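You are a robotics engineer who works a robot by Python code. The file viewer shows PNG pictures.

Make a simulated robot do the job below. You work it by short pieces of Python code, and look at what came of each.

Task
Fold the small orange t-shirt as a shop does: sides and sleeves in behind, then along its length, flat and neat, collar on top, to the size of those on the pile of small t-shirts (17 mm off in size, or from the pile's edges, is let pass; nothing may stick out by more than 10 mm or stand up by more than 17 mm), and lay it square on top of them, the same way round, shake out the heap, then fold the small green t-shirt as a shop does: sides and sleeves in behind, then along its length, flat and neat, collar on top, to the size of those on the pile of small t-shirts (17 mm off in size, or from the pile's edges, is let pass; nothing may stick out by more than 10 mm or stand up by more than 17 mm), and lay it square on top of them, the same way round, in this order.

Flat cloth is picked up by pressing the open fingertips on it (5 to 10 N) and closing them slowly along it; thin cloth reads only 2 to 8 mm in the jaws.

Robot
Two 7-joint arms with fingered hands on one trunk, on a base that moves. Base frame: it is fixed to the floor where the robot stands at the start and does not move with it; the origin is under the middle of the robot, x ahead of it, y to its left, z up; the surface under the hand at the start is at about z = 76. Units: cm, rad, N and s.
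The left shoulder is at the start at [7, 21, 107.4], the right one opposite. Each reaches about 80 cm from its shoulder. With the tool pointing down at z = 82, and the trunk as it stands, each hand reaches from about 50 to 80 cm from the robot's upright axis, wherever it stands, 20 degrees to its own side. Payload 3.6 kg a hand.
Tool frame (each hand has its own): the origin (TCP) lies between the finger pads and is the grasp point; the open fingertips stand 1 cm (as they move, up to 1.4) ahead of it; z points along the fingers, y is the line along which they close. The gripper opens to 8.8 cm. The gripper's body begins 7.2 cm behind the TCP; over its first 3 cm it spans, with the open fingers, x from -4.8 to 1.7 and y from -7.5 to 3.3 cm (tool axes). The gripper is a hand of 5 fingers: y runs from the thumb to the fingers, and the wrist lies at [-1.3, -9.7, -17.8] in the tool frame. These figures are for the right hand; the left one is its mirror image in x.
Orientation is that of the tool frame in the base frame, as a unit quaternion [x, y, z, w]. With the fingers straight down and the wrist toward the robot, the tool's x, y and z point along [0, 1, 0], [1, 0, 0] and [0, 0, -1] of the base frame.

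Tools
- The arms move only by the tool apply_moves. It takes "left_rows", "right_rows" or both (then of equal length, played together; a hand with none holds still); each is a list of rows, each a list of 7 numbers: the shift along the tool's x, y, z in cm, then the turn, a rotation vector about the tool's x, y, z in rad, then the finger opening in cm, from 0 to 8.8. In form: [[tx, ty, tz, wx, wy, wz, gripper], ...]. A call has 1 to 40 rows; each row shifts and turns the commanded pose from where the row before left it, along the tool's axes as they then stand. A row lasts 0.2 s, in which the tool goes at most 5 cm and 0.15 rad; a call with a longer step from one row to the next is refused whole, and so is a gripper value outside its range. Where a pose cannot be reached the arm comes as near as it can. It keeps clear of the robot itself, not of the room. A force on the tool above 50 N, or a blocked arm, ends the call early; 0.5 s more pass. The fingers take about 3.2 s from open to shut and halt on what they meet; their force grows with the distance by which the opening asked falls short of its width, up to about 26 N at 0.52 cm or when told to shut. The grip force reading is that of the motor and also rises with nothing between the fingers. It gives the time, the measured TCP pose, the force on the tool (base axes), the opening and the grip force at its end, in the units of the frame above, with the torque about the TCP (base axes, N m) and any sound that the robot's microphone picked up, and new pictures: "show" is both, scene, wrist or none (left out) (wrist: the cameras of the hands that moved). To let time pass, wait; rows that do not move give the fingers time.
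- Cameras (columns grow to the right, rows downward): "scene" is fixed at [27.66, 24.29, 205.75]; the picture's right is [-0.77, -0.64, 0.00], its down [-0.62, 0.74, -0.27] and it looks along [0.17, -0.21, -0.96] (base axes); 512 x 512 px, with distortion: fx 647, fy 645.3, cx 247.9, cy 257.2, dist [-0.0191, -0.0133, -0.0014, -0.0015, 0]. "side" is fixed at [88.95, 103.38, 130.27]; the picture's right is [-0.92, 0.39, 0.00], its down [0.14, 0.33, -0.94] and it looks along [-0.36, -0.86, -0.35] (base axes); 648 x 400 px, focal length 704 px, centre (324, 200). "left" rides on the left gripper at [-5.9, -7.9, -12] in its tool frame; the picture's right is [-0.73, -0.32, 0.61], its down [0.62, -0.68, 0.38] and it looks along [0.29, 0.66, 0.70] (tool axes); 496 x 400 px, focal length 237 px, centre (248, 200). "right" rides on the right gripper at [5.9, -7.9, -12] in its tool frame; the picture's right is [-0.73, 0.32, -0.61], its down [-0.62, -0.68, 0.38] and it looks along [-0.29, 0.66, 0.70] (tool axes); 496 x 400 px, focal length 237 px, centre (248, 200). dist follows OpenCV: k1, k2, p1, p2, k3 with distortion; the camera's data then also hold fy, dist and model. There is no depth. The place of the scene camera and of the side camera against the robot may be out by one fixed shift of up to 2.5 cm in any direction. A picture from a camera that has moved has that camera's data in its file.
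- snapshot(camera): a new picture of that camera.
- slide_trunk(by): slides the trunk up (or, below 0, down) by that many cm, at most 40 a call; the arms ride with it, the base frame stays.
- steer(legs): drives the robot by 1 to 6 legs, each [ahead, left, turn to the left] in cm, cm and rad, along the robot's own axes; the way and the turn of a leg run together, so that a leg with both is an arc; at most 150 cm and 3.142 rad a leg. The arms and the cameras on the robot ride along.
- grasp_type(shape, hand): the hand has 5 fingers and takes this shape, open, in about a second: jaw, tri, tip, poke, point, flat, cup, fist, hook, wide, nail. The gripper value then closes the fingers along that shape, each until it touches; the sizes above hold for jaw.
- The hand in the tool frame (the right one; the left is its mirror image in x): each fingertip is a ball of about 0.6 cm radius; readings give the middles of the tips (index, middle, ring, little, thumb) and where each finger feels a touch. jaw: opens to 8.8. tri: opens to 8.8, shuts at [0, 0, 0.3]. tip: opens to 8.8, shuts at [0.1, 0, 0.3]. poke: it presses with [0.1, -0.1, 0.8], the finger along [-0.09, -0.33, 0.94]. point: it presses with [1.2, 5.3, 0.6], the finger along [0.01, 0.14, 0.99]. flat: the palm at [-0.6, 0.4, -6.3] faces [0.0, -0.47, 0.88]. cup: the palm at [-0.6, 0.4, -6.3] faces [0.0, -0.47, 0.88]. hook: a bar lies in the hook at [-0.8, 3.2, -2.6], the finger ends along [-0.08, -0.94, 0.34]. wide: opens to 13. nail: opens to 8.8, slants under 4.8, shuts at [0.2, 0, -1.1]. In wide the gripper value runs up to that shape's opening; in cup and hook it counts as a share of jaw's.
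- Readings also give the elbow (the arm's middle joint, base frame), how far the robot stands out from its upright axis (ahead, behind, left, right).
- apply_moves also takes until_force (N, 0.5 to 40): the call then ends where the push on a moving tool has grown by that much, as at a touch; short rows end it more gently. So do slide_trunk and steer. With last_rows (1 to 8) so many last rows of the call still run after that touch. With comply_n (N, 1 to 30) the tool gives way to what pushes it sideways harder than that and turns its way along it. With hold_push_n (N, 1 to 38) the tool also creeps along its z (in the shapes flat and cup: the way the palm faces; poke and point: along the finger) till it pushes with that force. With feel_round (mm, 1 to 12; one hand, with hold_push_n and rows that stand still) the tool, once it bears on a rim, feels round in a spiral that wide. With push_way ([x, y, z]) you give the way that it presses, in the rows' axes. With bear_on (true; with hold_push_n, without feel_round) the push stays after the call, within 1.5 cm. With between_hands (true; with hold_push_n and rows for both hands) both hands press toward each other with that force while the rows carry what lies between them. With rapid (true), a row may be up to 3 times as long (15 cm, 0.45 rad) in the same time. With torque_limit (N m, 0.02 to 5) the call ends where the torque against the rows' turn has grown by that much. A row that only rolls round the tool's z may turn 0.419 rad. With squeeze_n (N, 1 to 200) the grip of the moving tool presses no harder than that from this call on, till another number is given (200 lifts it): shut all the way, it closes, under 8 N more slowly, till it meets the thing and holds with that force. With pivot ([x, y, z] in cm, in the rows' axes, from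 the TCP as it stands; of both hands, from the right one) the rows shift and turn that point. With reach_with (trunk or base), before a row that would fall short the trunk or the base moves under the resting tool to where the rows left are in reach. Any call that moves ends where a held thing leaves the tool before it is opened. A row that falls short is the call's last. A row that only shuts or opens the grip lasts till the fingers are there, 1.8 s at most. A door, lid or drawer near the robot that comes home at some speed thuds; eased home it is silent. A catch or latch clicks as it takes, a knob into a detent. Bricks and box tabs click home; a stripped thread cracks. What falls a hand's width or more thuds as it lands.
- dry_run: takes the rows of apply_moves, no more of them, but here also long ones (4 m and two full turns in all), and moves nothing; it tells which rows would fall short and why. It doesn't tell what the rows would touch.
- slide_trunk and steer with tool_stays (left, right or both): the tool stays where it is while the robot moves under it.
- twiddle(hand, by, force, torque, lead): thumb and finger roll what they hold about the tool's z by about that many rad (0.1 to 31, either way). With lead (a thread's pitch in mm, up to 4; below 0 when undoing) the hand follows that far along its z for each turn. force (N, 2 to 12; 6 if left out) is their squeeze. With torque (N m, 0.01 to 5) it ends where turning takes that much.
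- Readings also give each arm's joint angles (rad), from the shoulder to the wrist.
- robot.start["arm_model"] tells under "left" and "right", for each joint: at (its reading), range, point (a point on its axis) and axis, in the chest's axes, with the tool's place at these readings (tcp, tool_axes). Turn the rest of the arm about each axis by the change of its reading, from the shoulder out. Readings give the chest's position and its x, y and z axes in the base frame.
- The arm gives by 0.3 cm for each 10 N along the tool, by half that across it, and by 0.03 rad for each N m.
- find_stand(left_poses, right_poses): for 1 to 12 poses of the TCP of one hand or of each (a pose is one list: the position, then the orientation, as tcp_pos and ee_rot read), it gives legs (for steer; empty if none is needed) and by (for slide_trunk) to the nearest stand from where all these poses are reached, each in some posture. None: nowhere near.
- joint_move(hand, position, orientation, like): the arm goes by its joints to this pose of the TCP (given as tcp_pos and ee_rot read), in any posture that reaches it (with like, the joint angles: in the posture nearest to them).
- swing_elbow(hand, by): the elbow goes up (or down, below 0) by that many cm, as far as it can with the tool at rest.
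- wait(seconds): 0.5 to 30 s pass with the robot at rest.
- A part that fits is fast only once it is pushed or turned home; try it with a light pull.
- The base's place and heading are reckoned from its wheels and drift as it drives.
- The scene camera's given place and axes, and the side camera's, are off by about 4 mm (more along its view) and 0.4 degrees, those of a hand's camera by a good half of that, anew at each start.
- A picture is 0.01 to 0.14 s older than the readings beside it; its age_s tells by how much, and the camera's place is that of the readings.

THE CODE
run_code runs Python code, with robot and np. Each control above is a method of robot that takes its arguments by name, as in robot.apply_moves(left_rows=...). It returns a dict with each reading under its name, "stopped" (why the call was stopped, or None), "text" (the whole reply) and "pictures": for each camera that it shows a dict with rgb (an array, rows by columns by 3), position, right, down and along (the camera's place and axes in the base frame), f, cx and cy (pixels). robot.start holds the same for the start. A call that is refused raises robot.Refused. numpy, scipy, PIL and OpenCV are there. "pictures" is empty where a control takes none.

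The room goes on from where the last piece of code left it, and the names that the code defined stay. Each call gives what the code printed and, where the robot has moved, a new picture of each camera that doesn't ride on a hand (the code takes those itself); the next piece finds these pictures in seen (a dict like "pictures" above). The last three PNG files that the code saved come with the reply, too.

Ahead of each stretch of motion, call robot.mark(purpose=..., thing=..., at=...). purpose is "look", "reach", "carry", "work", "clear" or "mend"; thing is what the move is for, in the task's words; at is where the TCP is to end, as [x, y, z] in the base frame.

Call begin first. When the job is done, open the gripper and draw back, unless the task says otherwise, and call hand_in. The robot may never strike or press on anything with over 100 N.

Request:
begin()

```text
The code runs in /workdir/runs/start0.
clock: 0.0
left_tcp_pos: [48.36, 31.66, 100.88]
left_ee_rot: [0.707, 0.707, 0.0, -0.001]
left_force: [0.0, 0.0, 0.0]
left_moment: [0.0, 0.0, 0.0]
left_width: 8.76
left_finger_force: 0.0
left_shape: jaw
left_fingertips: [[-0.48, 4.85, 0.16], [0.96, 5.01, 0.32], [2.29, 4.96, -0.04], [3.62, 4.89, -1.59], [-0.02, -5.01, 0.06]]
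left_joint angles: [2.433, 1.3, -2.154, 2.075, 1.435, -1.216, 0.782]
left_elbow: [15.1, 49.9, 114.3]
right_tcp_pos: [54.87, -14.78, 102.59]
right_ee_rot: [0.706, 0.708, 0.0, 0.0]
right_force: [0.0, 0.0, 0.0]
right_moment: [0.0, 0.0, 0.0]
right_width: 8.76
right_finger_force: 0.1
right_shape: jaw
right_fingertips: [[0.51, 4.87, 0.2], [-0.94, 4.95, 0.31], [-2.31, 4.98, -0.1], [-3.57, 4.72, -1.66], [-0.06, -4.98, 0.06]]
right_joint angles: [2.211, 0.733, -1.963, 1.862, -1.696, 1.192, -1.988]
right_elbow: [27.4, -39.6, 121.2]
trunk travel left (down, up): [-60.9, 33.1]
robot x, y, heading: [-0.21, -0.11, 0.003]
stands out: [61.0, 27.0, 57.0, 47.0]
chest position: [0.27, 0.07, 107.36]
chest axes: [[1.0, 0.0, -0.0025], [0.0, 1.0, -0.0006], [0.0025, 0.0006, 1.0]]
at 0 s; pictures: scene, side
```

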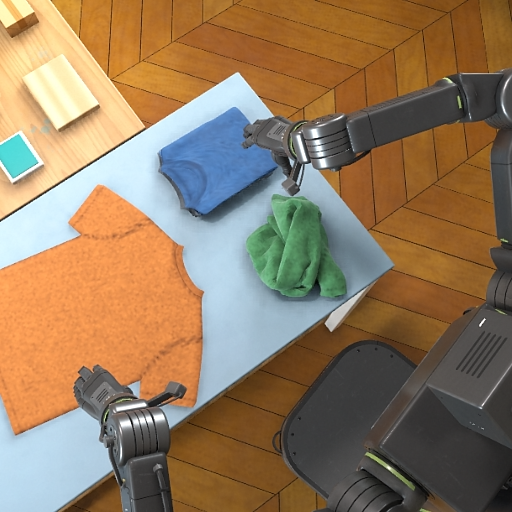

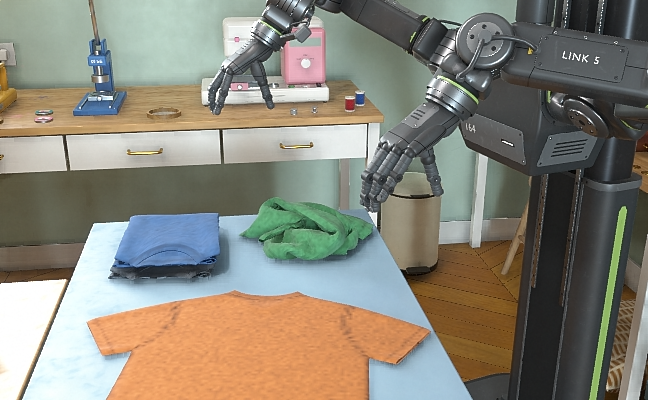

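```python
import numpy as np, cv2, json
from PIL import Image
print(robot.start.keys())
for k,v in robot.start['pictures'].items():
    print(k,{a:(b if a!='rgb' else b.shape) for a,b in v.items()})
print(robot.start['arm_model'])
print([m for m in dir(robot) if not m.startswith('_')])
```

```text
dict_keys(['stopped', 'text', 'clock', 'left_tcp_pos', 'left_ee_rot', 'left_force', 'left_moment', 'left_width', 'left_finger_force', 'left_shape', 'left_fingertips', 'left_joint angles', 'left_elbow', 'right_tcp_pos', 'right_ee_rot', 'right_force', 'right_moment', 'right_width', 'right_finger_force', 'right_shape', 'right_fingertips', 'right_joint angles', 'right_elbow', 'trunk travel left (down, up)', 'robot x, y, heading', 'stands out', 'chest position', 'chest axes', 'pictures', 'arm_model'])
scene {'position': array([ 27.66,  24.29, 205.75]), 'right': array([-0.7688, -0.6395,  0.    ]), 'down': array([-0.6155,  0.74  , -0.2712]), 'along': array([ 0.1734, -0.2085, -0.9625]), 'f': 647.0, 'cx': 247.9, 'cy': 257.2, 'fy': 645.3, 'dist': array([-0.0191, -0.0133, -0.0014, -0.0015,  0.    ]), 'model': 'radial', 'age_s': 0.085, 'rgb': (512, 512, 3)}
right {'position': array([ 46.91,  -8.85, 114.74]), 'right': array([ 0.3241, -0.7254,  0.6072]), 'down': array([-0.6799, -0.6249, -0.3837]), 'along': array([ 0.6578, -0.2886, -0.6957]), 'f': 236.8, 'cx': 248.0, 'cy': 200.0, 'age_s': 0.1, 'rgb': (400, 496, 3)}
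left {'position': array([ 40.49,  25.7 , 112.92]), 'right': array([-0.3234, -0.7254, -0.6077]), 'down': array([-0.6823,  0.6237, -0.3814]), 'along': array([ 0.6556,  0.2913, -0.6967]), 'f': 236.8, 'cx': 248.0, 'cy': 200.0, 'age_s': 0.088, 'rgb': (400, 496, 3)}
side {'position': array([ 88.95, 103.38, 130.27]), 'right': array([-0.9214,  0.3886,  0.    ]), 'down': array([ 0.1377,  0.3265, -0.9351]), 'along': array([-0.3634, -0.8616, -0.3543]), 'f': 704.3, 'cx': 324.0, 'cy': 200.0, 'age_s': 0.092, 'rgb': (400, 648, 3)}
{'left': {'at': [2.43369, 1.29975, -2.15409, 2.0745, 1.43536, -1.21649, 0.78121], 'range': [[-1.15192, 2.96706], [-0.40143, 2.56563], [-2.56563, 2.56563], [0.03491, 2.51327], [-2.86234, 2.86234], [-1.41372, 1.41372], [-3.00197, 3.00197]], 'point': [[6.73, 14.17, 0.04], [6.73, 20.96, 0.04], [8.33, 29.83, 1.93], [14.8, 49.87, 7.06], [23.46, 45.85, 9.1], [38.11, 32.76, 11.57], [41.44, 32.77, 7.19]], 'axis': [[0.0, -1.0, -0.0006], [-0.7613, -0.0004, 0.6484], [-0.1736, -0.9634, -0.2044], [0.2915, 0.148, -0.9451], [-0.74, 0.6609, -0.1247], [-0.5612, -0.709, -0.427], [-0.6043, -0.0015, 0.7967]], 'slides': [False, False, False, False, False, False, False], 'tcp': [47.86, 31.53, -6.18], 'tool_axes': [[0.0004, 1.0, 0.0021], [1.0, -0.0004, 0.0031], [0.0031, 0.0021, -1.0]]}, 'right': {'at': [2.21081, 0.73356, -1.96315, 1.86209, -1.69681, 1.19171, -1.98828], 'range': [[-1.15192, 2.96706], [-0.40143, 2.56563], [-2.56563, 2.56563], [0.03491, 2.51327], [-2.86234, 2.86234], [-1.41372, 1.41372], [-3.00197, 3.00197]], 'point': [[6.73, -14.3, 0.02], [6.73, -21.09, 0.02], [12.21, -27.26, 4.11], [27.09, -39.64, 13.85], [34.22, -33.02, 14.53], [44.58, -16.19, 13.24], [47.91, -16.18, 8.86]], 'axis': [[0.0, -1.0, -0.0006], [0.5992, 0.0005, -0.8006], [0.5947, -0.6698, 0.4447], [-0.3487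, 0.2835, 0.8933], [0.5231, 0.8498, -0.0655], [-0.7277, 0.4053, -0.5533], [0.6058, 0.0013, -0.7956]], 'slides': [False, False, False, False, False, False, False], 'tcp': [54.36, -14.9, -4.5], 'tool_axes': [[-0.001, 1.0, 0.0009], [1.0, 0.001, 0.005], [0.0049, 0.0009, -1.0]]}}
['Refused', 'start']
at 0 s; pictures: none, as the robot has not moved
```

```python
from scipy.spatial.transform import Rotation as Rot
def proj(c,P):
    P=np.asarray(P,float); d=P-np.array(c['position'])
    x=d@np.array(c['right']); y=d@np.array(c['down']); z=d@np.array(c['along'])
    z=np.where(z<1e-3,1e-3,z)
    x=x/z;y=y/z
    if 'dist' in c and c['dist'] is not None:
        k1,k2,p1,p2,k3=c['dist']; r2=np.minimum(x*x+y*y,2.0)
        f=1+k1*r2+k2*r2**2+k3*r2**3
        x,y=x*f+2*p1*x*y+p2*(r2+2*x*x), y*f+p1*(r2+2*y*y)+2*p2*x*y
    return np.stack([c['f']*x+c['cx'], c.get('fy',c['f'])*y+c['cy']],-1)
def ray(c,uv):
    u,v=uv
    x=(u-c['cx'])/c['f']; y=(v-c['cy'])/c.get('fy',c['f'])
    if 'dist' in c and c['dist'] is not None:
        p=cv2.undistortPoints(np.array([[[x,y]]],float),np.eye(3),np.array(c['dist'],float))[0,0]; x,y=p
    d=x*np.array(c['right'])+y*np.array(c['down'])+np.array(c['along'])
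    return np.array(c['position'],float),d/np.linalg.norm(d)
def onz(c,uv,z):
    o,d=ray(c,uv); return o+d*(z-o[2])/d[2]
def tri(*obs):
    A=np.zeros((3,3));b=np.zeros(3);L=[]
    for c,uv in obs:
        o,d=ray(c,uv); M=np.eye(3)-np.outer(d,d);A+=M;b+=M@o;L.append((o,M))
    p=np.linalg.solve(A,b)
    return p,[float(np.linalg.norm(M@(p-o))) for o,M in L]
def ortho(c,z,xr=(20,100),yr=(-50,80),s=8,grid=True,step=10):
    # picture: up = +x, left = +y
    W=int((yr[1]-yr[0])*s);H=int((xr[1]-xr[0])*s)
    Y,X=np.meshgrid(yr[1]-(np.arange(W)+.5)/s, xr[1]-(np.arange(H)+.5)/s)
    uv=proj(c,np.stack([X,Y,np.full_like(X,z)],-1)).astype(np.float32)
    im=cv2.remap(np.ascontiguousarray(c['rgb']),uv[...,0],uv[...,1],cv2.INTER_CUBIC)
    if grid:
        o=im.copy()
        for x in range(int(np.ceil(xr[0]/step)*step),int(xr[1])+1,step):
            r=int((xr[1]-x)*s);cv2.line(o,(0,r),(W,r),(255,255,255),1);cv2.putText(im,str(x),(2,r-2),0,.45,(0,0,0),1);cv2.putText(o,str(x),(2,r-2),0,.45,(0,0,0),1)
        for y in range(int(np.ceil(yr[0]/step)*step),int(yr[1])+1,step):
            q=int((yr[1]-y)*s);cv2.line(o,(q,0),(q,H),(255,255,255),1);cv2.putText(im,str(y),(q+2,12),0,.45,(0,0,0),1);cv2.putText(o,str(y),(q+2,12),0,.45,(0,0,0),1)
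        im=cv2.addWeighted(im,.6,o,.4,0)
    return im
def save(n,im,k=1):
    if k!=1: im=cv2.resize(im,None,fx=k,fy=k,interpolation=cv2.INTER_CUBIC)
    Image.fromarray(im).save(n)
P0=robot.start['pictures']
save('a.png',ortho(P0['scene'],76,(20,105),(-50,85),8))
save('b.png',np.hstack([P0['left']['rgb'],P0['right']['rgb']]),1.5)
save('c.png',P0['side']['rgb'],2)
```

```text
at 0 s; pictures: a.png, b.png, c.png
```

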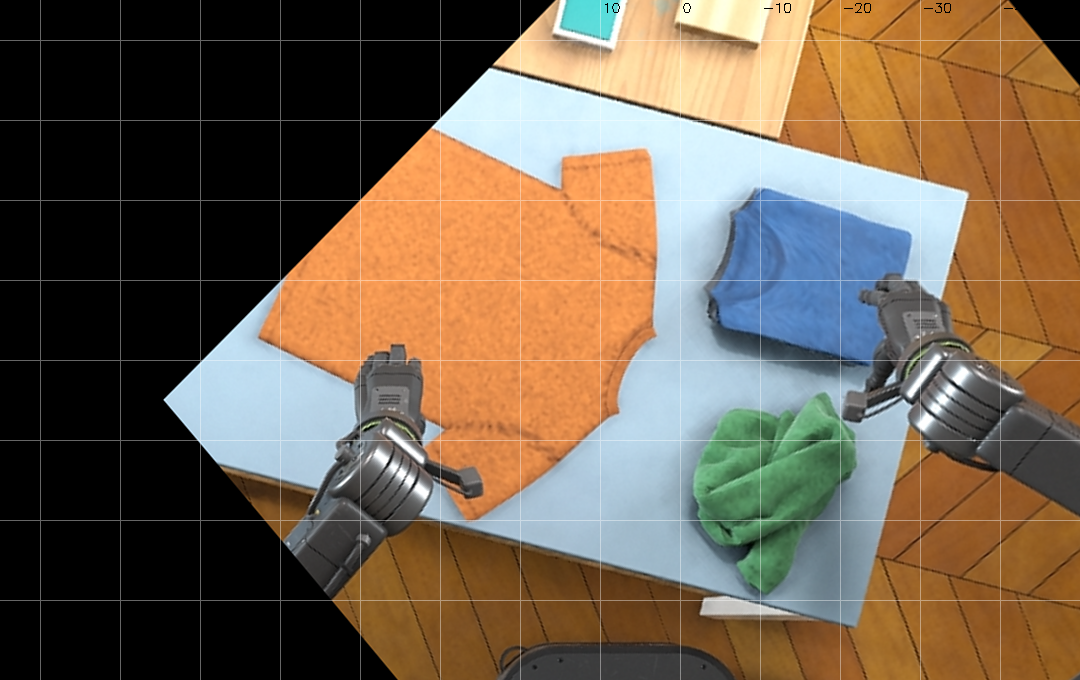

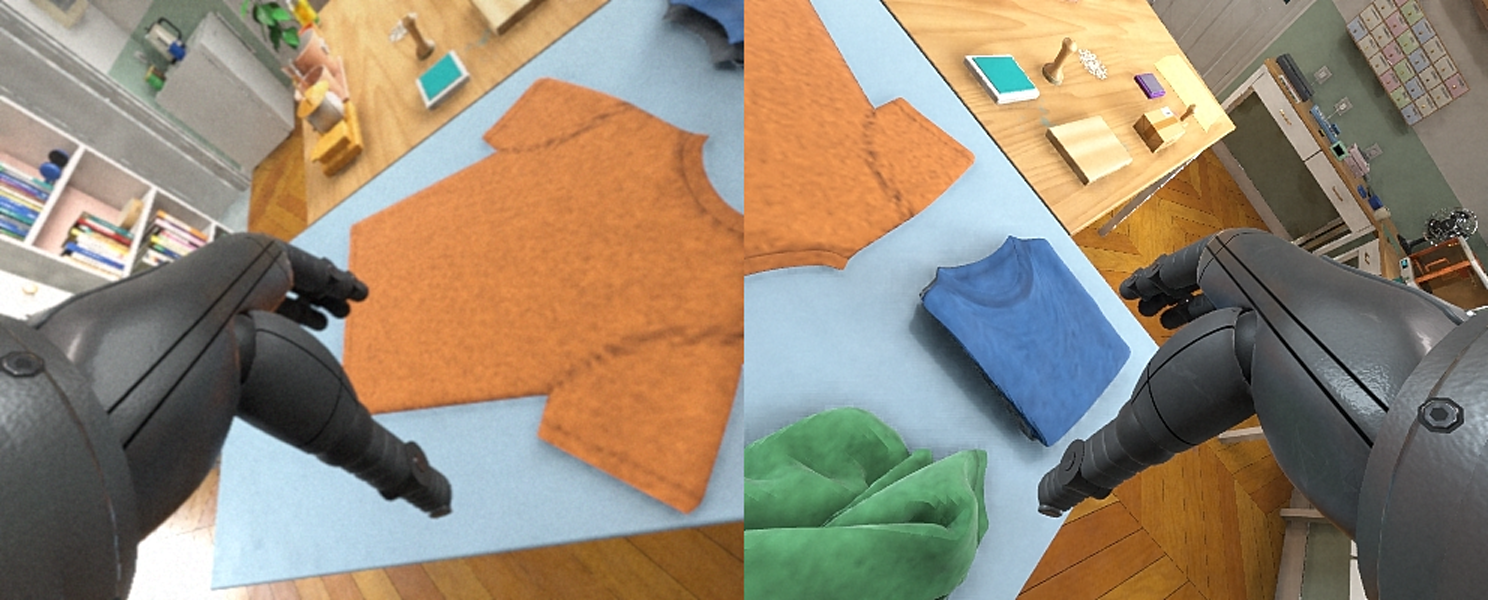

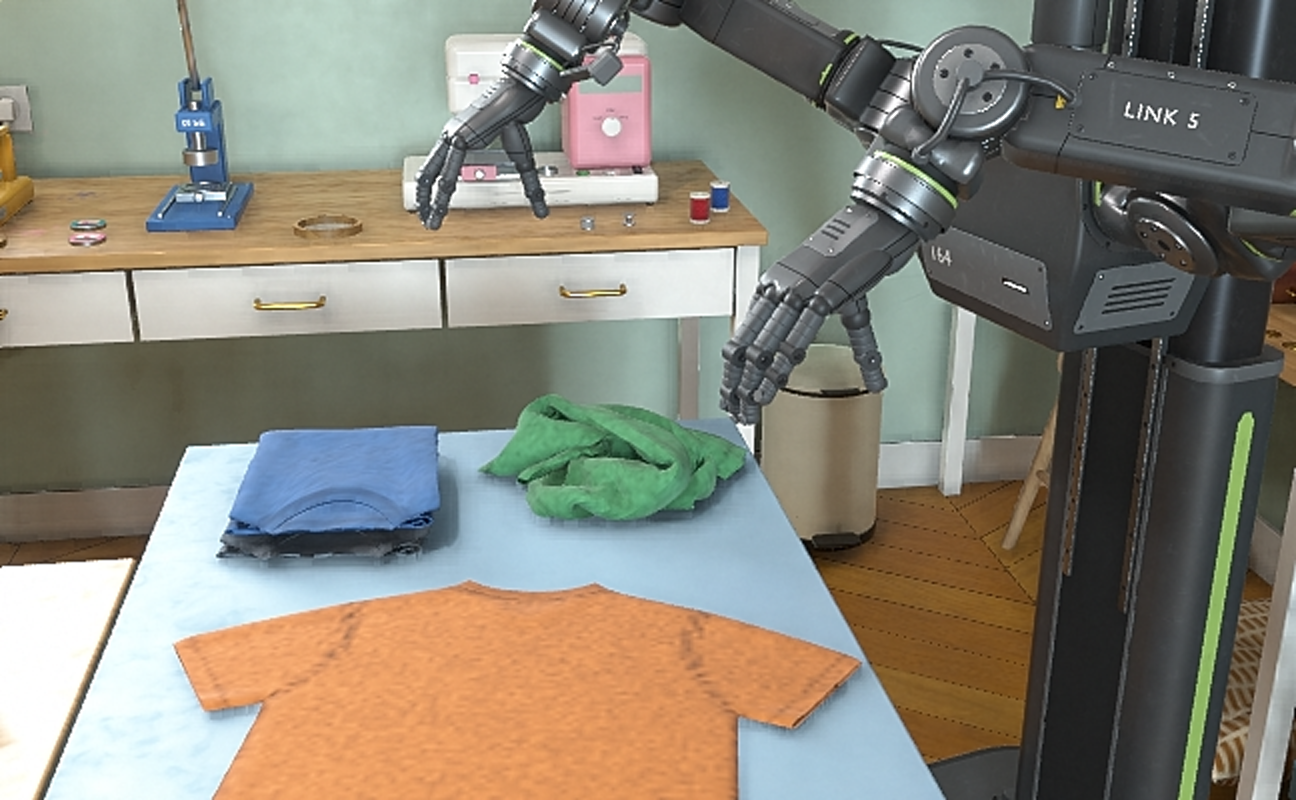

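```python
save('a.png',ortho(P0['left'],76,(20,105),(-40,95),8))
save('b.png',ortho(P0['right'],76,(20,105),(-50,85),8))
save('c.png',ortho(P0['side'],76,(20,105),(-50,85),8))
```

```text
at 0 s; pictures: a.png, b.png, c.png
```

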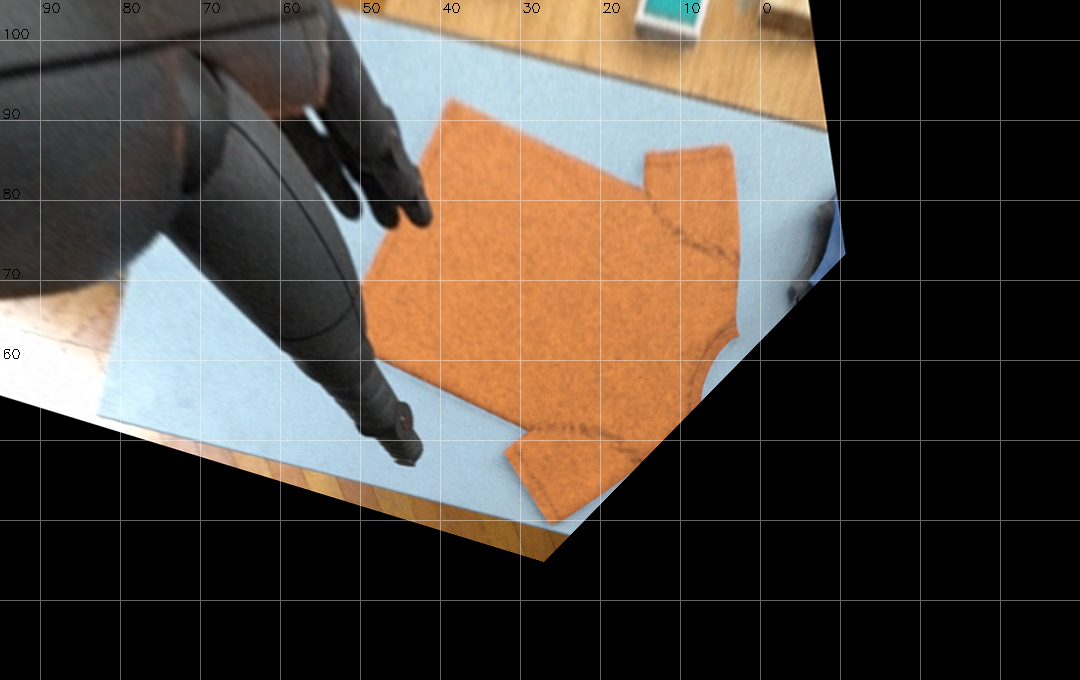

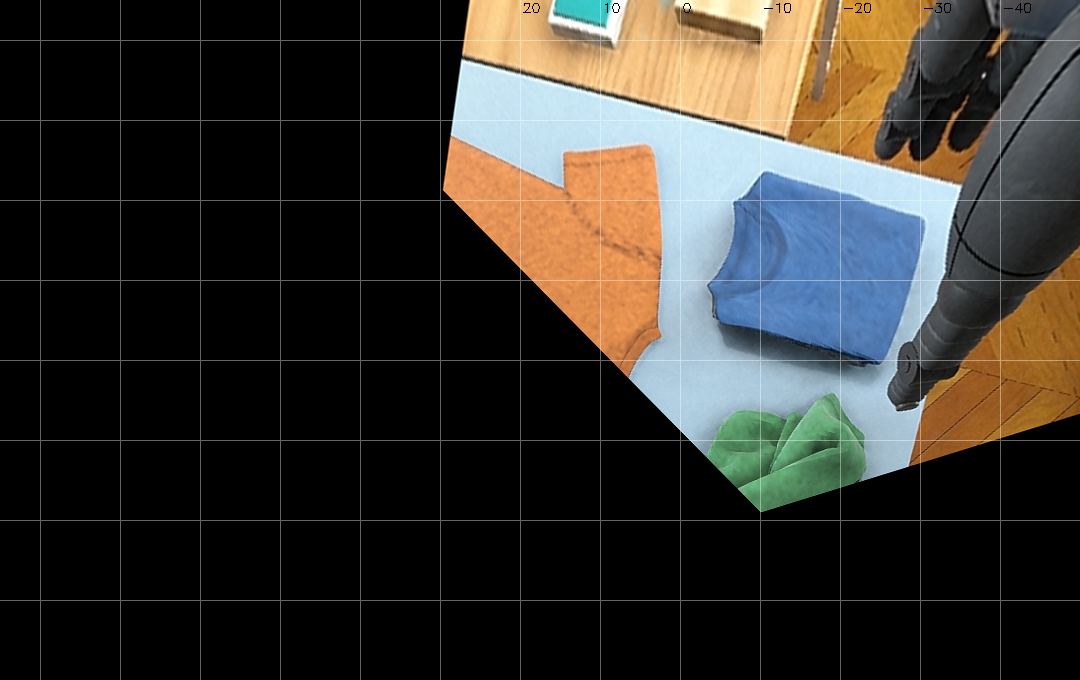

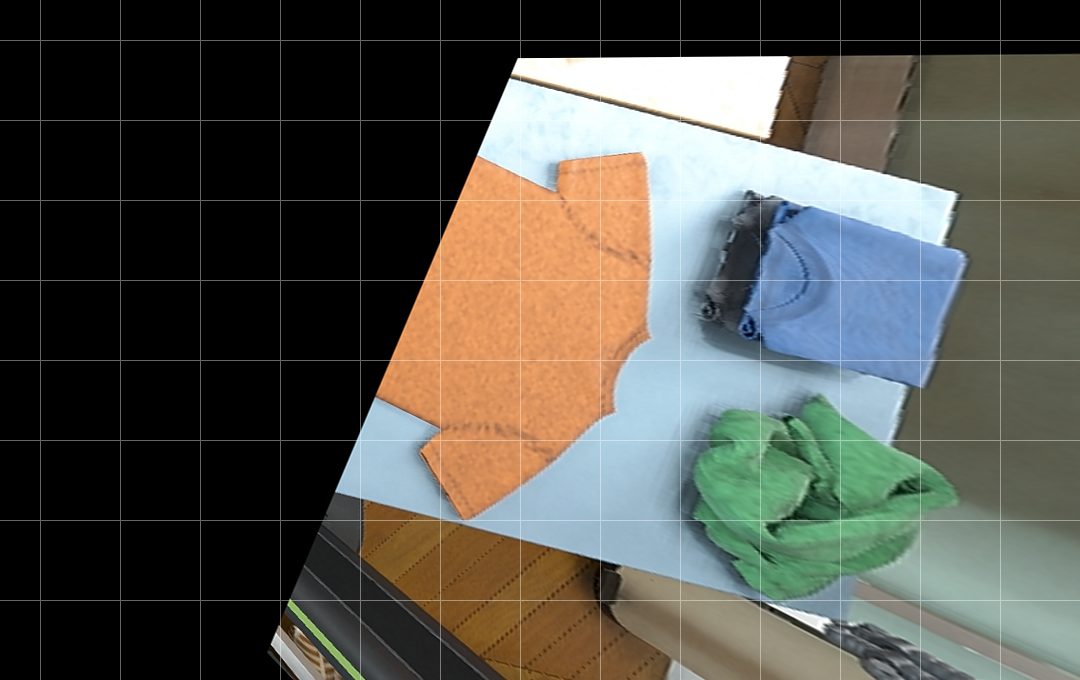

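```python
def crop(c,u0,v0,u1,v1,k=6,step=10):
    im=c['rgb'] if isinstance(c,dict) else c
    im=cv2.resize(np.ascontiguousarray(im[v0:v1,u0:u1]),None,fx=k,fy=k,interpolation=cv2.INTER_CUBIC)
    for u in range((u0//step+1)*step,u1,step):
        q=int((u-u0+.5)*k);cv2.line(im,(q,0),(q,8),(255,0,0),1)
        if u%(2*step)==0: cv2.putText(im,str(u),(q-12,20),0,.42,(255,0,0),1)
    for v in range((v0//step+1)*step,v1,step):
        q=int((v-v0+.5)*k);cv2.line(im,(0,q),(8,q),(255,0,0),1)
        if v%(2*step)==0: cv2.putText(im,str(v),(10,q+4),0,.42,(255,0,0),1)
    return im
save('a.png',crop(P0['scene'],140,90,300,230,6))
save('b.png',crop(P0['right'],100,140,280,310,6))
save('c.png',crop(P0['side'],90,195,250,300,7))
```

```text
at 0 s; pictures: a.png, b.png, c.png
```

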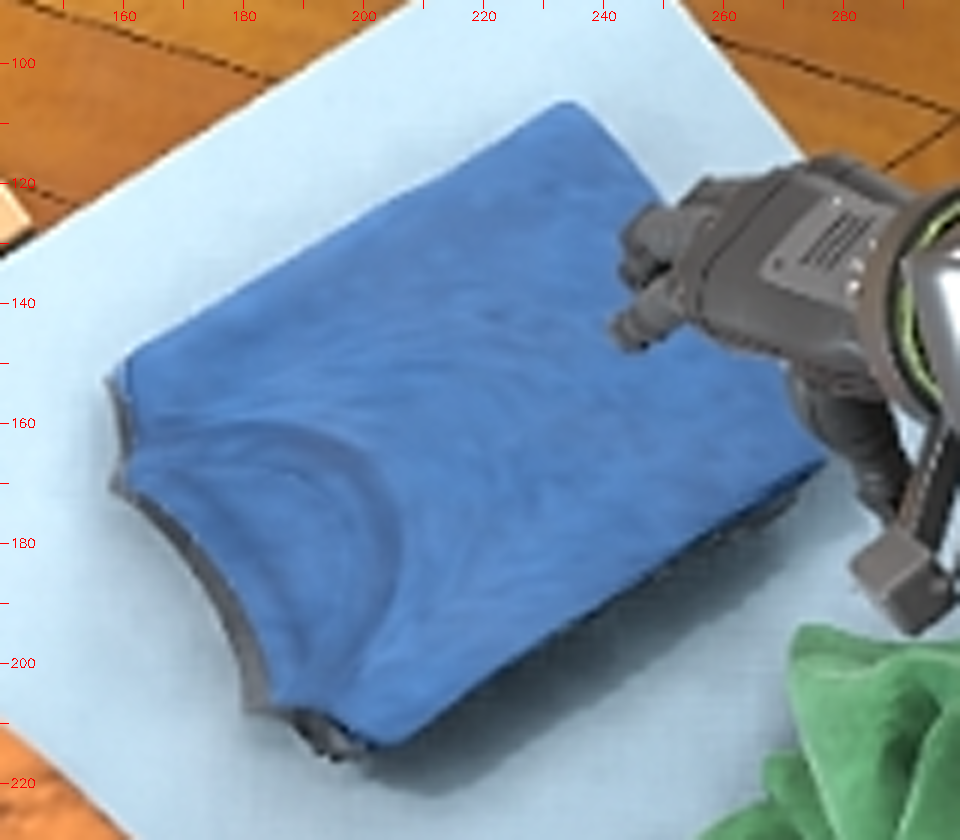

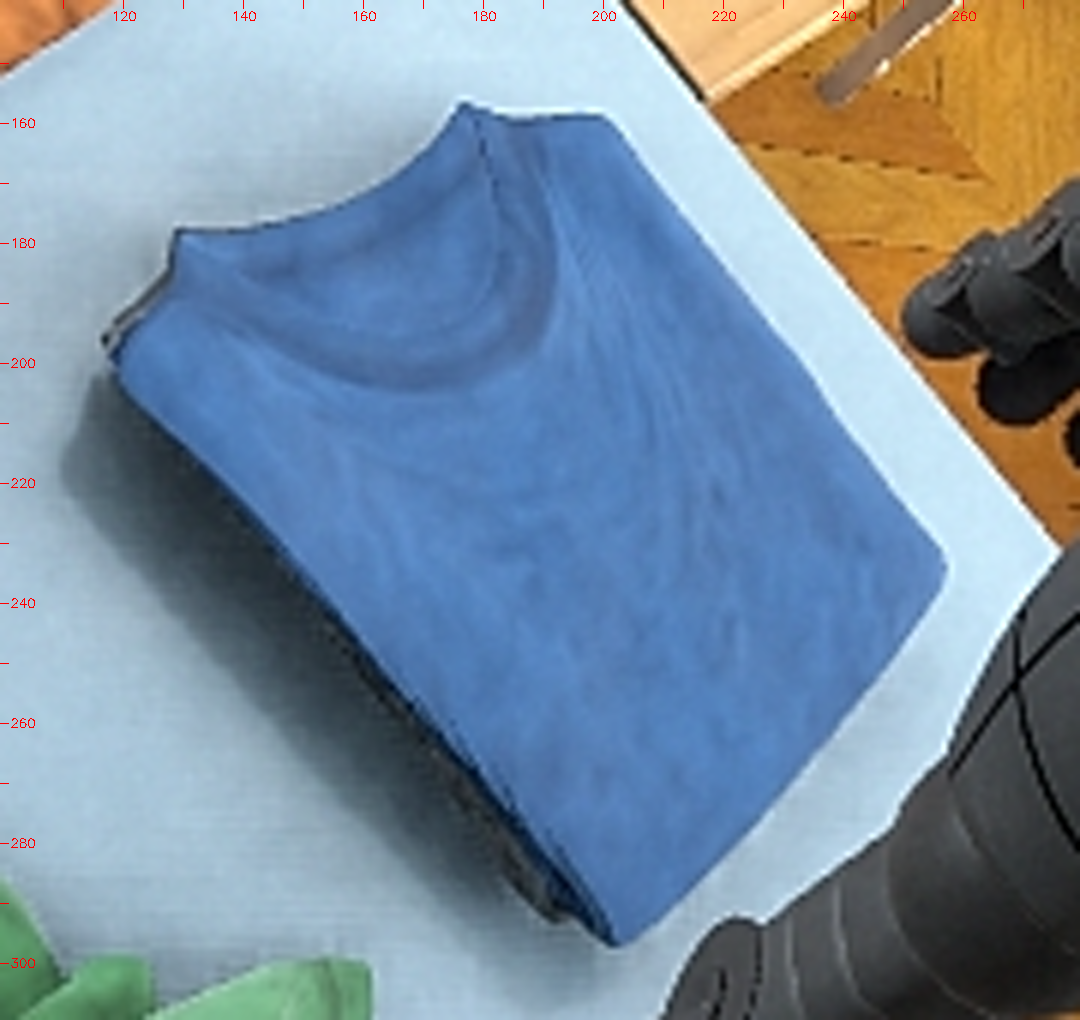

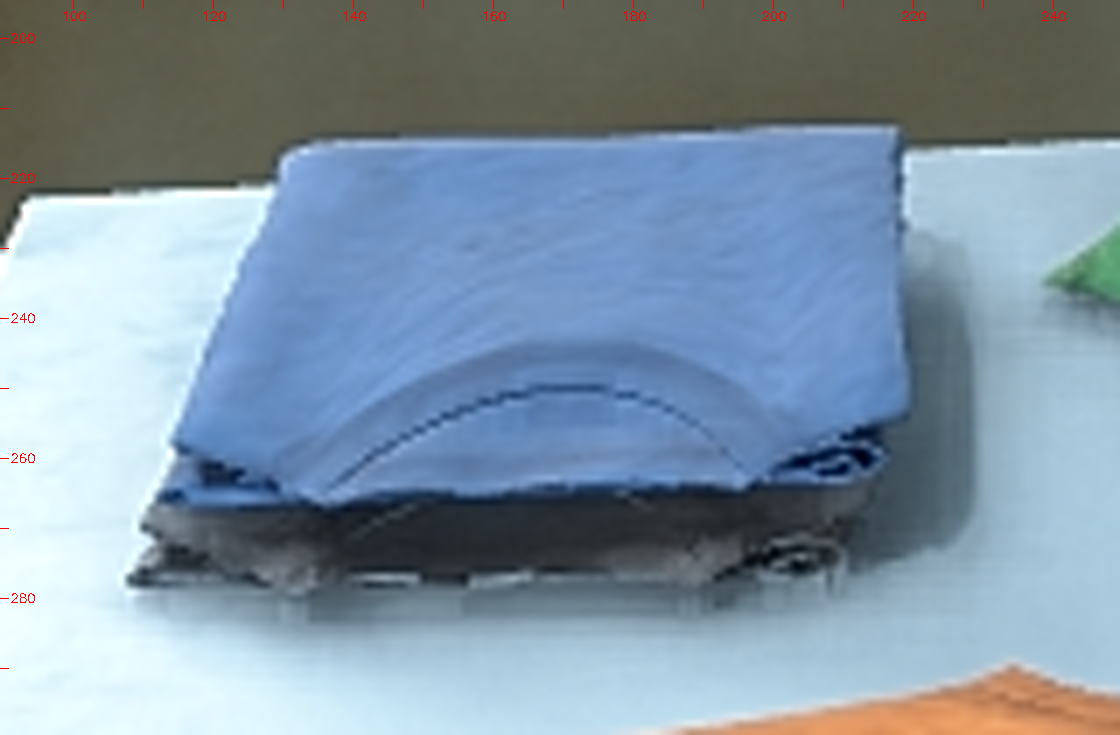

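```python
S,R_,D,L_=P0['scene'],P0['right'],P0['side'],P0['left']
np.set_printoptions(precision=2,suppress=True,linewidth=160)
pts={'farShoulder':((161,149),(200,159),(114.5,258)),
'farFold':((234,106),(257.5,233),(130,216)),
'nearFold':((277,166),(202.5,297),(218,213)),
'nearShoulder':((204,214),(119,203),(219,253.5)),
'farNeck':((161.5,167),(177,156.5),(135,266)),
'nearNeck':((185,207),(129,178),(196.5,264))}
for k,(a,b,c) in pts.items():
    print(k,tri((S,a),(R_,b),(D,c)),tri((S,a),(D,c))[0],tri((R_,b),(D,c))[0])
save('a.png',crop(S,0,170,220,445,4))
save('b.png',crop(L_,210,30,496,360,3))
save('c.png',crop(R_,0,30,200,200,5))
```

```text
farShoulder (array([ 80.02, -10.03,  79.1 ]), [0.26780420997754156, 0.538440330128243, 0.45879878414903125]) [79.88 -9.7  79.08] [ 79.95 -10.25  79.08]
farFold (array([ 74.63, -27.93,  79.28]), [0.39841366532313155, 0.6510785962100343, 0.36593720096666504]) [ 74.56 -27.49  79.21] [ 74.66 -28.39  79.16]
nearFold (array([ 58.46, -23.1 ,  79.03]), [0.516231624823087, 0.6264505704032597, 0.28309846933284466]) [ 58.47 -22.48  79.17] [ 58.35 -23.69  78.8 ]
nearShoulder (array([63.25, -4.94, 78.81]), [0.4624981094680957, 0.48430078488966527, 0.39073708085506714]) [63.2  -4.39 79.15] [63.07 -5.3  78.78]
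farNeck (array([77.23, -6.79, 78.58]), [0.2173403241363088, 0.3197770790391113, 0.53298237945026]) [77.13 -6.76 78.43] [77.12 -6.75 78.56]
nearNeck (array([67.57, -3.49, 78.41]), [0.23371247712866025, 0.44783991605304996, 0.43410531232949884]) [67.43 -3.17 78.52] [67.48 -3.67 78.4 ]
at 0 s; pictures: a.png, b.png, c.png
```

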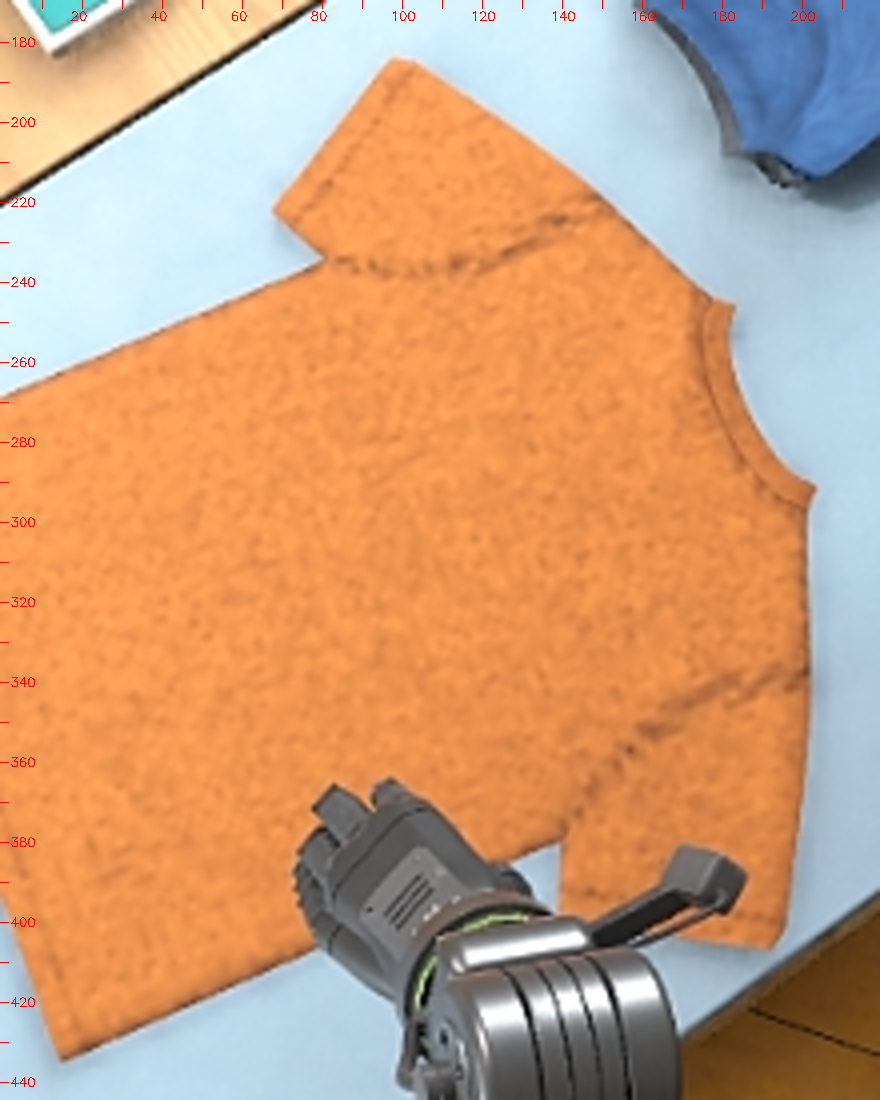

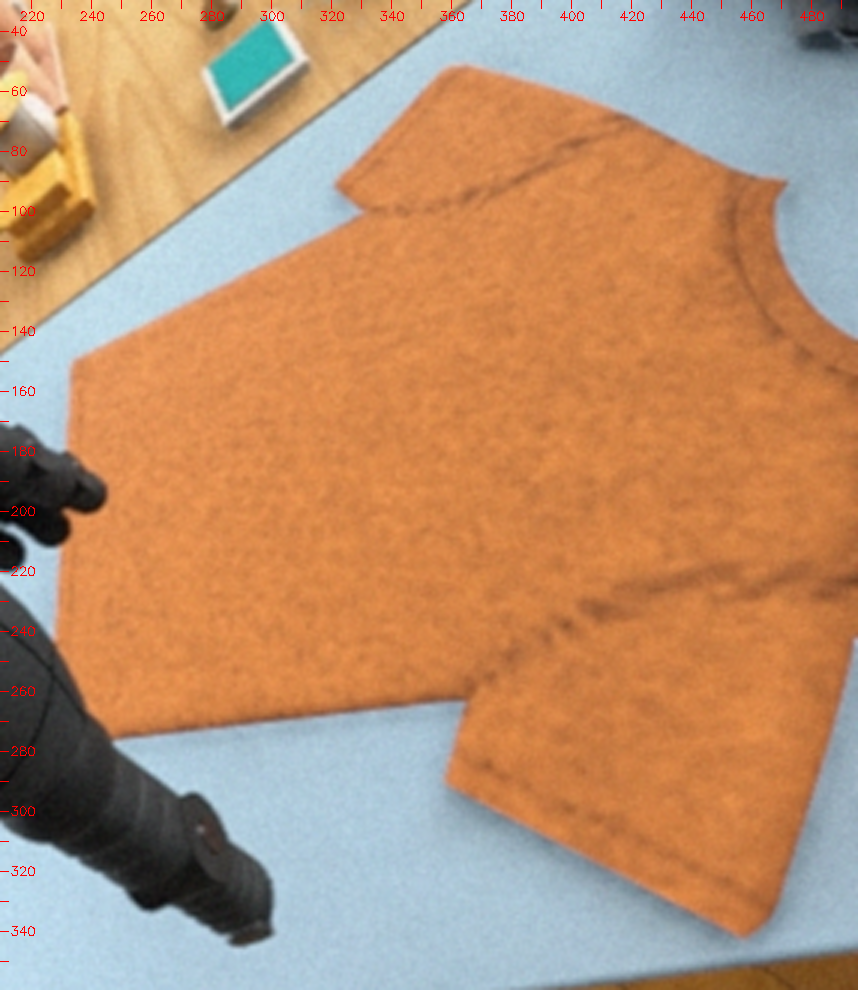

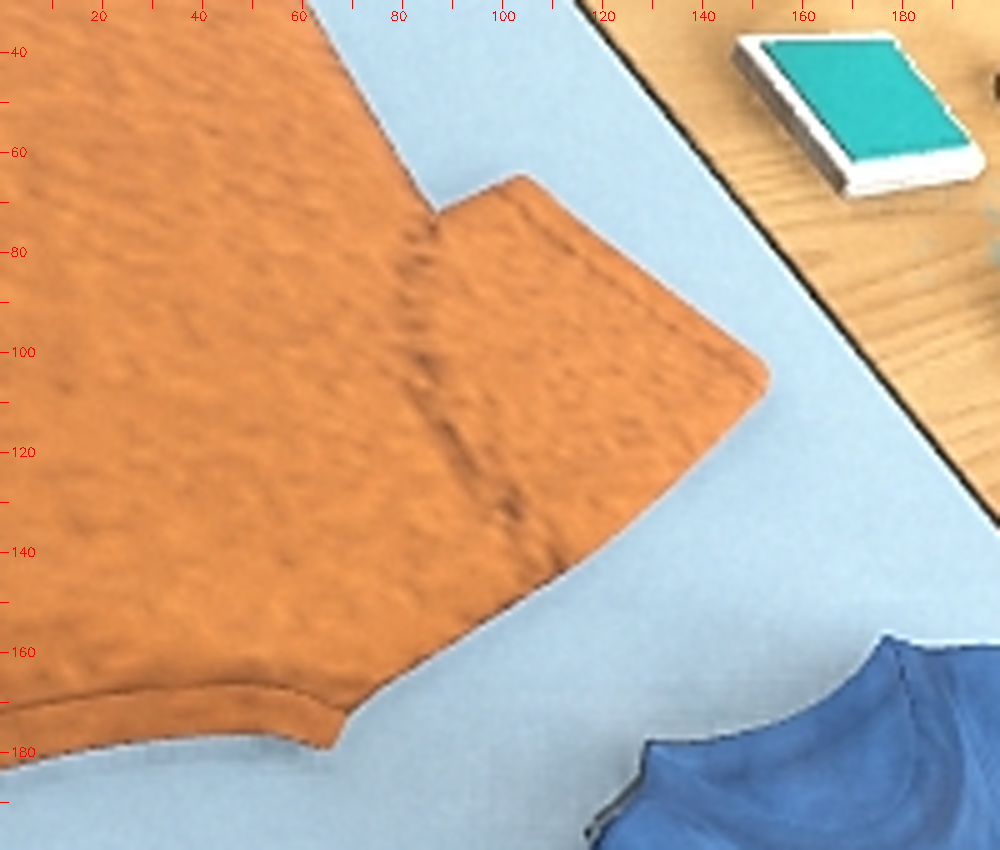

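```python
obs={'farPit':[(S,(80.5,234.3)),(L_,(331,100)),(R_,(87,72)),(D,(131.5,352))],
'farCuffLow':[(S,(68,222)),(L_,(321,91.5)),(R_,(104,64.3)),(D,(102.5,355))],
'farCuffTop':[(S,(99.5,183.5)),(L_,(361,51)),(R_,(154,104)),(D,(87,321.5))],
'farNeck':[(S,(183.3,245.7)),(L_,(472,90)),(R_,(66,179.3)),(D,(234.5,289.7))],
'nearPit':[(S,(139.5,380)),(L_,(365,263)),(D,(368.5,357))],
'nearCuffTop':[(S,(194,406.5)),(L_,(460,343)),(D,(430.5,331))],
'nearCuffLow':[(L_,(357.5,290.5)),(D,(396,364))],
'nearNeck':[(S,(203.3,291)),(D,(298,291.5))]}
for k,o in obs.items():
    p,e=tri(*o); print(k,p,np.array(e),[onz(c,uv,76.2)[:2] for c,uv in o])
print('farHem',onz(L_,(233.5,150),76.2),'nearHem',onz(S,(15.5,434.5),76.2))
AM=robot.start['arm_model']
def fk(side,q):
    m=AM[side]; Rm=np.eye(3); t=np.zeros(3); pts=[];axs=[]
    for i in range(7):
        a=np.array(m['axis'][i],float);a/=np.linalg.norm(a);p=np.array(m['point'][i],float)
        pts.append(Rm@p+t);axs.append(Rm@a)
        Ri=Rot.from_rotvec(a*(q[i]-m['at'][i])).as_matrix()
        t=t+Rm@(p-Ri@p);Rm=Rm@Ri
    return Rm@np.array(m['tcp'])+t, Rm@np.array(m['tool_axes']).T, np.array(pts),np.array(axs)
def ik(side,p,Rt,q0,it=80):
    rg=np.array(AM[side]['range']);q=np.array(q0,float);mid=rg.mean(1);half=(rg[:,1]-rg[:,0])/2
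    for k in range(it):
        x,Rm,pts,axs=fk(side,q)
        e=np.r_[(p-x)/30,Rot.from_matrix(Rt@Rm.T).as_rotvec()]
        J=np.vstack([np.cross(axs,x-pts).T/30,axs.T])
        u=(q-mid)/half
        w=1/(1+30*u**8); W=np.diag(w)
        Jp=W@J.T@np.linalg.inv(J@W@J.T+1e-3*np.eye(6))
        dq=Jp@e+(np.eye(7)-Jp@J)@(-0.1*u**7)*(k<it-15)
        dq*=min(1,0.3/max(1e-9,abs(dq).max()))
        q=np.clip(q+dq,rg[:,0]+.02,rg[:,1]-.02)
    x,Rm,pts,axs=fk(side,q)
    return q,np.linalg.norm(p-x),np.linalg.norm(Rot.from_matrix(Rt@Rm.T).as_rotvec()),(np.minimum(q-rg[:,0],rg[:,1]-q)).min(),pts
for s in ('left','right'): print(fk(s,robot.start[s+'_joint angles'])[0]+robot.start['chest position'])
```

```text
farPit [81.33 14.72 75.8 ] [0.15 0.29 0.34 0.6 ] [array([81.24, 14.88]), array([81.22, 14.6 ]), array([81.34, 14.35]), array([80.99, 16.13])]
farCuffLow [85.17 14.53 76.19] [0.06 0.2  0.44 0.6 ] [array([85.17, 14.59]), array([85.45, 14.41]), array([85.69, 14.44]), array([84.77, 15.34])]
farCuffTop [86.2   3.81 75.99] [0.1  0.24 0.49 0.63] [array([86.07,  3.94]), array([86.25,  3.7 ]), array([86.61,  3.62]), array([85.85,  5.22])]
farNeck [62.95  2.64 75.68] [0.27 0.24 0.33 0.52] [array([62.98,  2.94]), array([62.86,  2.73]), array([62.89,  2.2 ]), array([62.82,  4.08])]
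nearPit [51.19 29.25 75.74] [0.23 0.21 0.14] [array([51.29, 29.37]), array([51., 29.]), array([51.39, 29.95])]
nearCuffTop [39.48 26.3  75.47] [0.23 0.21 0.08] [array([39.64, 26.36]), array([39.34, 26.16]), array([40.11, 27.42])]
nearCuffLow [48.49 32.2  75.74] [0.13 0.13] [array([48.51, 32.05]), array([48.73, 32.88])]
nearNeck [53.35  7.64 75.71] [0.17 0.17] [array([53.41,  7.62]), array([53.55,  8.65])]
farHem [92.46 38.64 76.2 ] nearHem [62.68 52.56 76.2 ]
[ 48.13  31.59 101.15]
[ 54.62 -14.81 102.87]
at 0 s; pictures: none, as the robot has not moved
```

```python
def Rdown(yaw=0,pitch=0,roll=0):
    # yaw: heading of tool y (deg); pitch>0: fingertips lean toward tool +y (away); roll>0: fingertips lean toward tool +x (left)
    R0=np.array([[0,1,0],[1,0,0],[0,0,-1.]]).T
    return Rot.from_euler('z',yaw,degrees=True).as_matrix()@R0@Rot.from_rotvec([-np.radians(pitch),0,0]).as_matrix()@Rot.from_rotvec([0,np.radians(roll),0]).as_matrix()
print(Rdown(0,20,0)[:,2],Rdown(0,0,20)[:,2])
import time
t=time.time()
for side in ['right']:
  q0=robot.start[side+'_joint angles']
  for ch in (97,107,117,127):
    for pit in (0,20):
      print('chest',ch,'pitch',pit)
      for y in (-35,-20,-5,10):
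        row=''
        for x in range(25,91,5):
            q,e,er,mg,pts=ik(side,np.array([x,y,76.5-ch]),Rdown(0,pit),q0,40)
            row+=' %4.2f'%mg if e<.3 and er<.02 else '   - '
        print('%4d'%y,row)
print('    ',''.join('%5d'%x for x in range(25,91,5)),time.time()-t)
```

```text
[ 0.34  0.   -0.94] [ 0.    0.34 -0.94]
chest 97 pitch 0
 -35    -    -    -  0.15 0.32 0.46 0.50 0.51 0.37 0.15   -    -    -    - 
 -20    -    -    -    -  0.17 0.29 0.34 0.40 0.47 0.53 0.28   -    -    - 
  -5    -    -    -  0.15 0.23 0.26 0.30 0.34 0.38 0.44 0.16   -    -    - 
  10  0.04 0.13 0.20 0.26 0.27 0.27 0.28 0.30 0.24   -    -    -    -    - 
chest 97 pitch 20
 -35    -    -    -  0.02 0.17 0.23 0.30 0.38 0.47 0.64 0.47   -    -    - 
 -20    -    -    -    -    -  0.07 0.13 0.19 0.26 0.36 0.53 0.62   -    - 
  -5    -    -    -  0.02 0.10 0.14 0.21 0.31 0.35 0.42 0.54 0.16   -    - 
  10    -    -    -  0.05 0.14 0.17 0.21 0.27 0.30 0.22   -    -    -    - 
chest 107 pitch 0
 -35    -    -  0.11 0.25 0.41 0.56 0.68 0.62 0.44 0.11   -    -    -    - 
 -20    -    -    -  0.10 0.27 0.37 0.45 0.53 0.61 0.67 0.12   -    -    - 
  -5    -    -  0.11 0.15 0.20 0.26 0.33 0.41 0.49 0.53   -    -    -    - 
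  10    -  0.04 0.13 0.19 0.22 0.25 0.30 0.31 0.18   -    -    -    -    - 
chest 107 pitch 20
 -35    -    -    -    -  0.10 0.16 0.17 0.20 0.26 0.40 0.50   -    -    - 
 -20    -    -    -    -    -    -    -    -    -  0.10 0.30   -    -    - 
  -5    -    -    -    -    -  0.09 0.08 0.11 0.16 0.25 0.41   -    -    - 
  10    -    -    -    -  0.05 0.11 0.19 0.27 0.23 0.11   -    -    -    - 
chest 117 pitch 0
 -35    -    -  0.15 0.20 0.23 0.32 0.46 0.66 0.40   -    -    -    -    - 
 -20    -    -    -    -  0.02 0.13 0.25 0.40 0.60 0.58   -    -    -    - 
  -5    -    -  0.05 0.14 0.20 0.26 0.34 0.45 0.57 0.23   -    -    -    - 
  10    -  0.02 0.09 0.15 0.22 0.30 0.29 0.21   -    -    -    -    -    - 
chest 117 pitch 20
 -35    -    -    -  0.06 0.06 0.06 0.08 0.11 0.18 0.36   -    -    -    - 
 -20    -    -    -    -    -    -    -    -    -    -  0.20   -    -    - 
  -5    -    -    -    -    -    -    -  0.02 0.02 0.12   -    -    -    - 
  10    -    -    -    -  0.02 0.13 0.18 0.17 0.09   -    -    -    -    - 
chest 127 pitch 0
 -35  0.05 0.06 0.08 0.11 0.16 0.23 0.36 0.58   -    -    -    -    -    - 
 -20    -    -    -    -    -    -  0.07 0.28 0.61   -    -    -    -    - 
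  -5    -    -  0.02 0.02 0.05 0.12 0.23 0.38   -    -    -    -    -    - 
  10    -  0.03 0.12 0.22 0.24 0.21 0.13   -    -    -    -    -    -    - 
chest 127 pitch 20
 -35    -  0.02 0.02 0.02 0.03 0.04 0.06 0.12 0.31   -    -    -    -    - 
 -20    -    -    -    -    -    -    -    -    -    -    -    -    -    - 
  -5    -    -    -    -    -    -    -    -    -    -    -    -    -    - 
  10    -    -    -    -  0.03 0.04 0.06   -    -    -    -    -    -    - 
        25   30   35   40   45   50   55   60   65   70   75   80   85   90 5.181540489196777
at 0 s; pictures: none, as the robot has not moved
```

```python
def margin(side,poses,q0=None,it=40):
    # poses in chest frame, followed in order
    q=robot.start[side+'_joint angles'] if q0 is None else q0; out=[]
    for p,Rt in poses:
        q,e,er,mg,pts=ik(side,np.array(p,float),Rt,q,it)
        out.append(mg if e<.25 and er<.02 else -max(e,er*30))
    return np.array(out),q
def Rf(yaw,tiltdir,tilt):
    # yaw, then lean the fingertips by tilt (deg) toward heading tiltdir
    d=np.array([np.cos(np.radians(tiltdir)),np.sin(np.radians(tiltdir)),0])
    return Rot.from_rotvec(np.cross([0,0,-1.],d)*np.radians(tilt)).as_matrix()@Rdown(yaw)
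for ch in (92,97,102):
  for d in (48,51,54):
   for a0 in (24,30):
    z=76.5-ch
    r=[((d+21.2,14.3-a0,z),Rdown(31)),((d+9,14.3-a0,z+10),Rdown(0,10)),((d-3,14.3-a0,z+1),Rdown(-25,0)),((d-3,14.3-a0,z+1),Rdown(-25,20)),((d-3,14.3-a0,z+1),Rdown(-25,35))]
    l=[((d+14,42-a0,z),Rdown(0)),((d+4,42-a0,z+1),Rdown(0,20)),((d+4,42-a0,z+1),Rdown(0,35))]
    print(ch,d,a0,margin('right',r)[0],margin('left',l)[0])
print('near fold')
for ch in (97,102,107):
  for d in (60,63,66):
   for a0 in (24,30):
    z=76.5-ch
    r=[((d-21.2,14.3-a0,z),Rdown(-31)),((d-9,14.3-a0,z+10),Rdown(0,-10)),((d+3,14.3-a0,z+1),Rdown(25,0)),((d+3,14.3-a0,z+1),Rdown(25,-20)),((d+3,14.3-a0,z+1),Rdown(25,-35))]
    l=[((d-14,42-a0,z),Rdown(0)),((d-4,42-a0,z+1),Rdown(0,-20)),((d-4,42-a0,z+1),Rdown(0,-35))]
    print(ch,d,a0,margin('right',r)[0],margin('left',l)[0])
```

```text
92 48 24 [-1.69  0.28  0.18  0.13  0.06] [0.38 0.23 0.13]
92 48 30 [-4.87  0.29  0.14  0.07 -3.6 ] [0.35 0.18 0.02]
92 51 24 [-6.32  0.3   0.18  0.12  0.02] [0.41 0.27 0.2 ]
92 51 30 [-9.13  0.31  0.15  0.07 -3.88] [0.38 0.22 0.08]
92 54 24 [-11.41   0.32   0.19   0.12   0.02] [0.44 0.32 0.26]
92 54 30 [-13.92   0.33   0.16   0.08  -3.33] [0.41 0.26 0.15]
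97 48 24 [-1.46  0.29  0.17  0.09 -1.51] [0.42 0.22 0.14]
97 48 30 [-4.79  0.29  0.13  0.02 -7.12] [ 0.38  0.16 -1.58]
97 51 24 [-6.3   0.31  0.17  0.09 -2.59] [0.46 0.28 0.21]
97 51 30 [-9.24  0.32  0.15  0.04 -7.17] [0.42 0.2  0.05]
97 54 24 [-11.51   0.33   0.18   0.09  -2.83] [0.49 0.33 0.28]
97 54 30 [-14.14   0.34   0.16   0.05  -6.22] [0.46 0.25 0.13]
102 48 24 [-1.71  0.29  0.15  0.02 -5.  ] [0.47 0.24 0.2 ]
102 48 30 [ -5.15   0.3    0.12  -2.82 -10.7 ] [0.42 0.14 0.21]
102 51 24 [-6.91  0.32  0.16  0.04 -6.16] [0.52 0.3  0.25]
102 51 30 [ -9.92   0.34   0.14  -1.1  -10.33] [0.47 0.2  0.14]
102 54 24 [-12.1    0.35   0.17   0.06  -5.88] [0.56 0.36 0.31]
102 54 30 [-14.86   0.37   0.16   0.02  -8.75] [0.51 0.26 0.17]
near fold
97 60 24 [ 0.14  0.26  0.47  0.13 -5.06] [0.21 0.27 0.16]
97 60 30 [ 0.04  0.25  0.32  0.04 -6.  ] [0.22 0.27 0.17]
97 63 24 [  0.16   0.27   0.33  -1.26 -10.68] [0.26 0.27 0.14]
97 63 30 [  0.11   0.26   0.18  -3.16 -11.18] [0.25 0.27 0.14]
97 66 24 [ 0.16  0.27  0.16 -6.57 -7.07] [0.3  0.27 0.09]
97 66 30 [ 0.12  0.27  0.03 -8.07 -9.6 ] [0.27 0.27 0.08]
102 60 24 [ 0.14  0.28  0.52  0.14 -4.75] [0.24 0.3  0.2 ]
102 60 30 [ 0.07  0.27  0.37  0.05 -5.71] [0.21 0.3  0.21]
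102 63 24 [  0.14   0.29   0.37  -1.41 -10.21] [0.28 0.31 0.18]
102 63 30 [  0.09   0.28   0.21  -3.3  -10.87] [0.24 0.3  0.18]
102 66 24 [ 0.14  0.3   0.18 -6.75 -6.71] [0.33 0.31 0.14]
102 66 30 [ 0.1   0.3   0.03 -8.31 -9.08] [0.28 0.3  0.13]
107 60 24 [ 0.11  0.29  0.56  0.12 -5.48] [0.27 0.33 0.24]
107 60 30 [ 0.05  0.29  0.41  0.03 -6.47] [0.21 0.33 0.24]
107 63 24 [  0.11   0.31   0.39  -2.25 -10.54] [0.32 0.34 0.22]
107 63 30 [  0.07   0.31   0.22  -4.04 -11.36] [0.25 0.34 0.22]
107 66 24 [ 0.12  0.32  0.16 -7.39 -7.23] [0.36 0.35 0.18]
107 66 30 [ 0.09  0.33  0.02 -9.1  -8.52] [0.3  0.34 0.17]
at 0 s; pictures: none, as the robot has not moved
```

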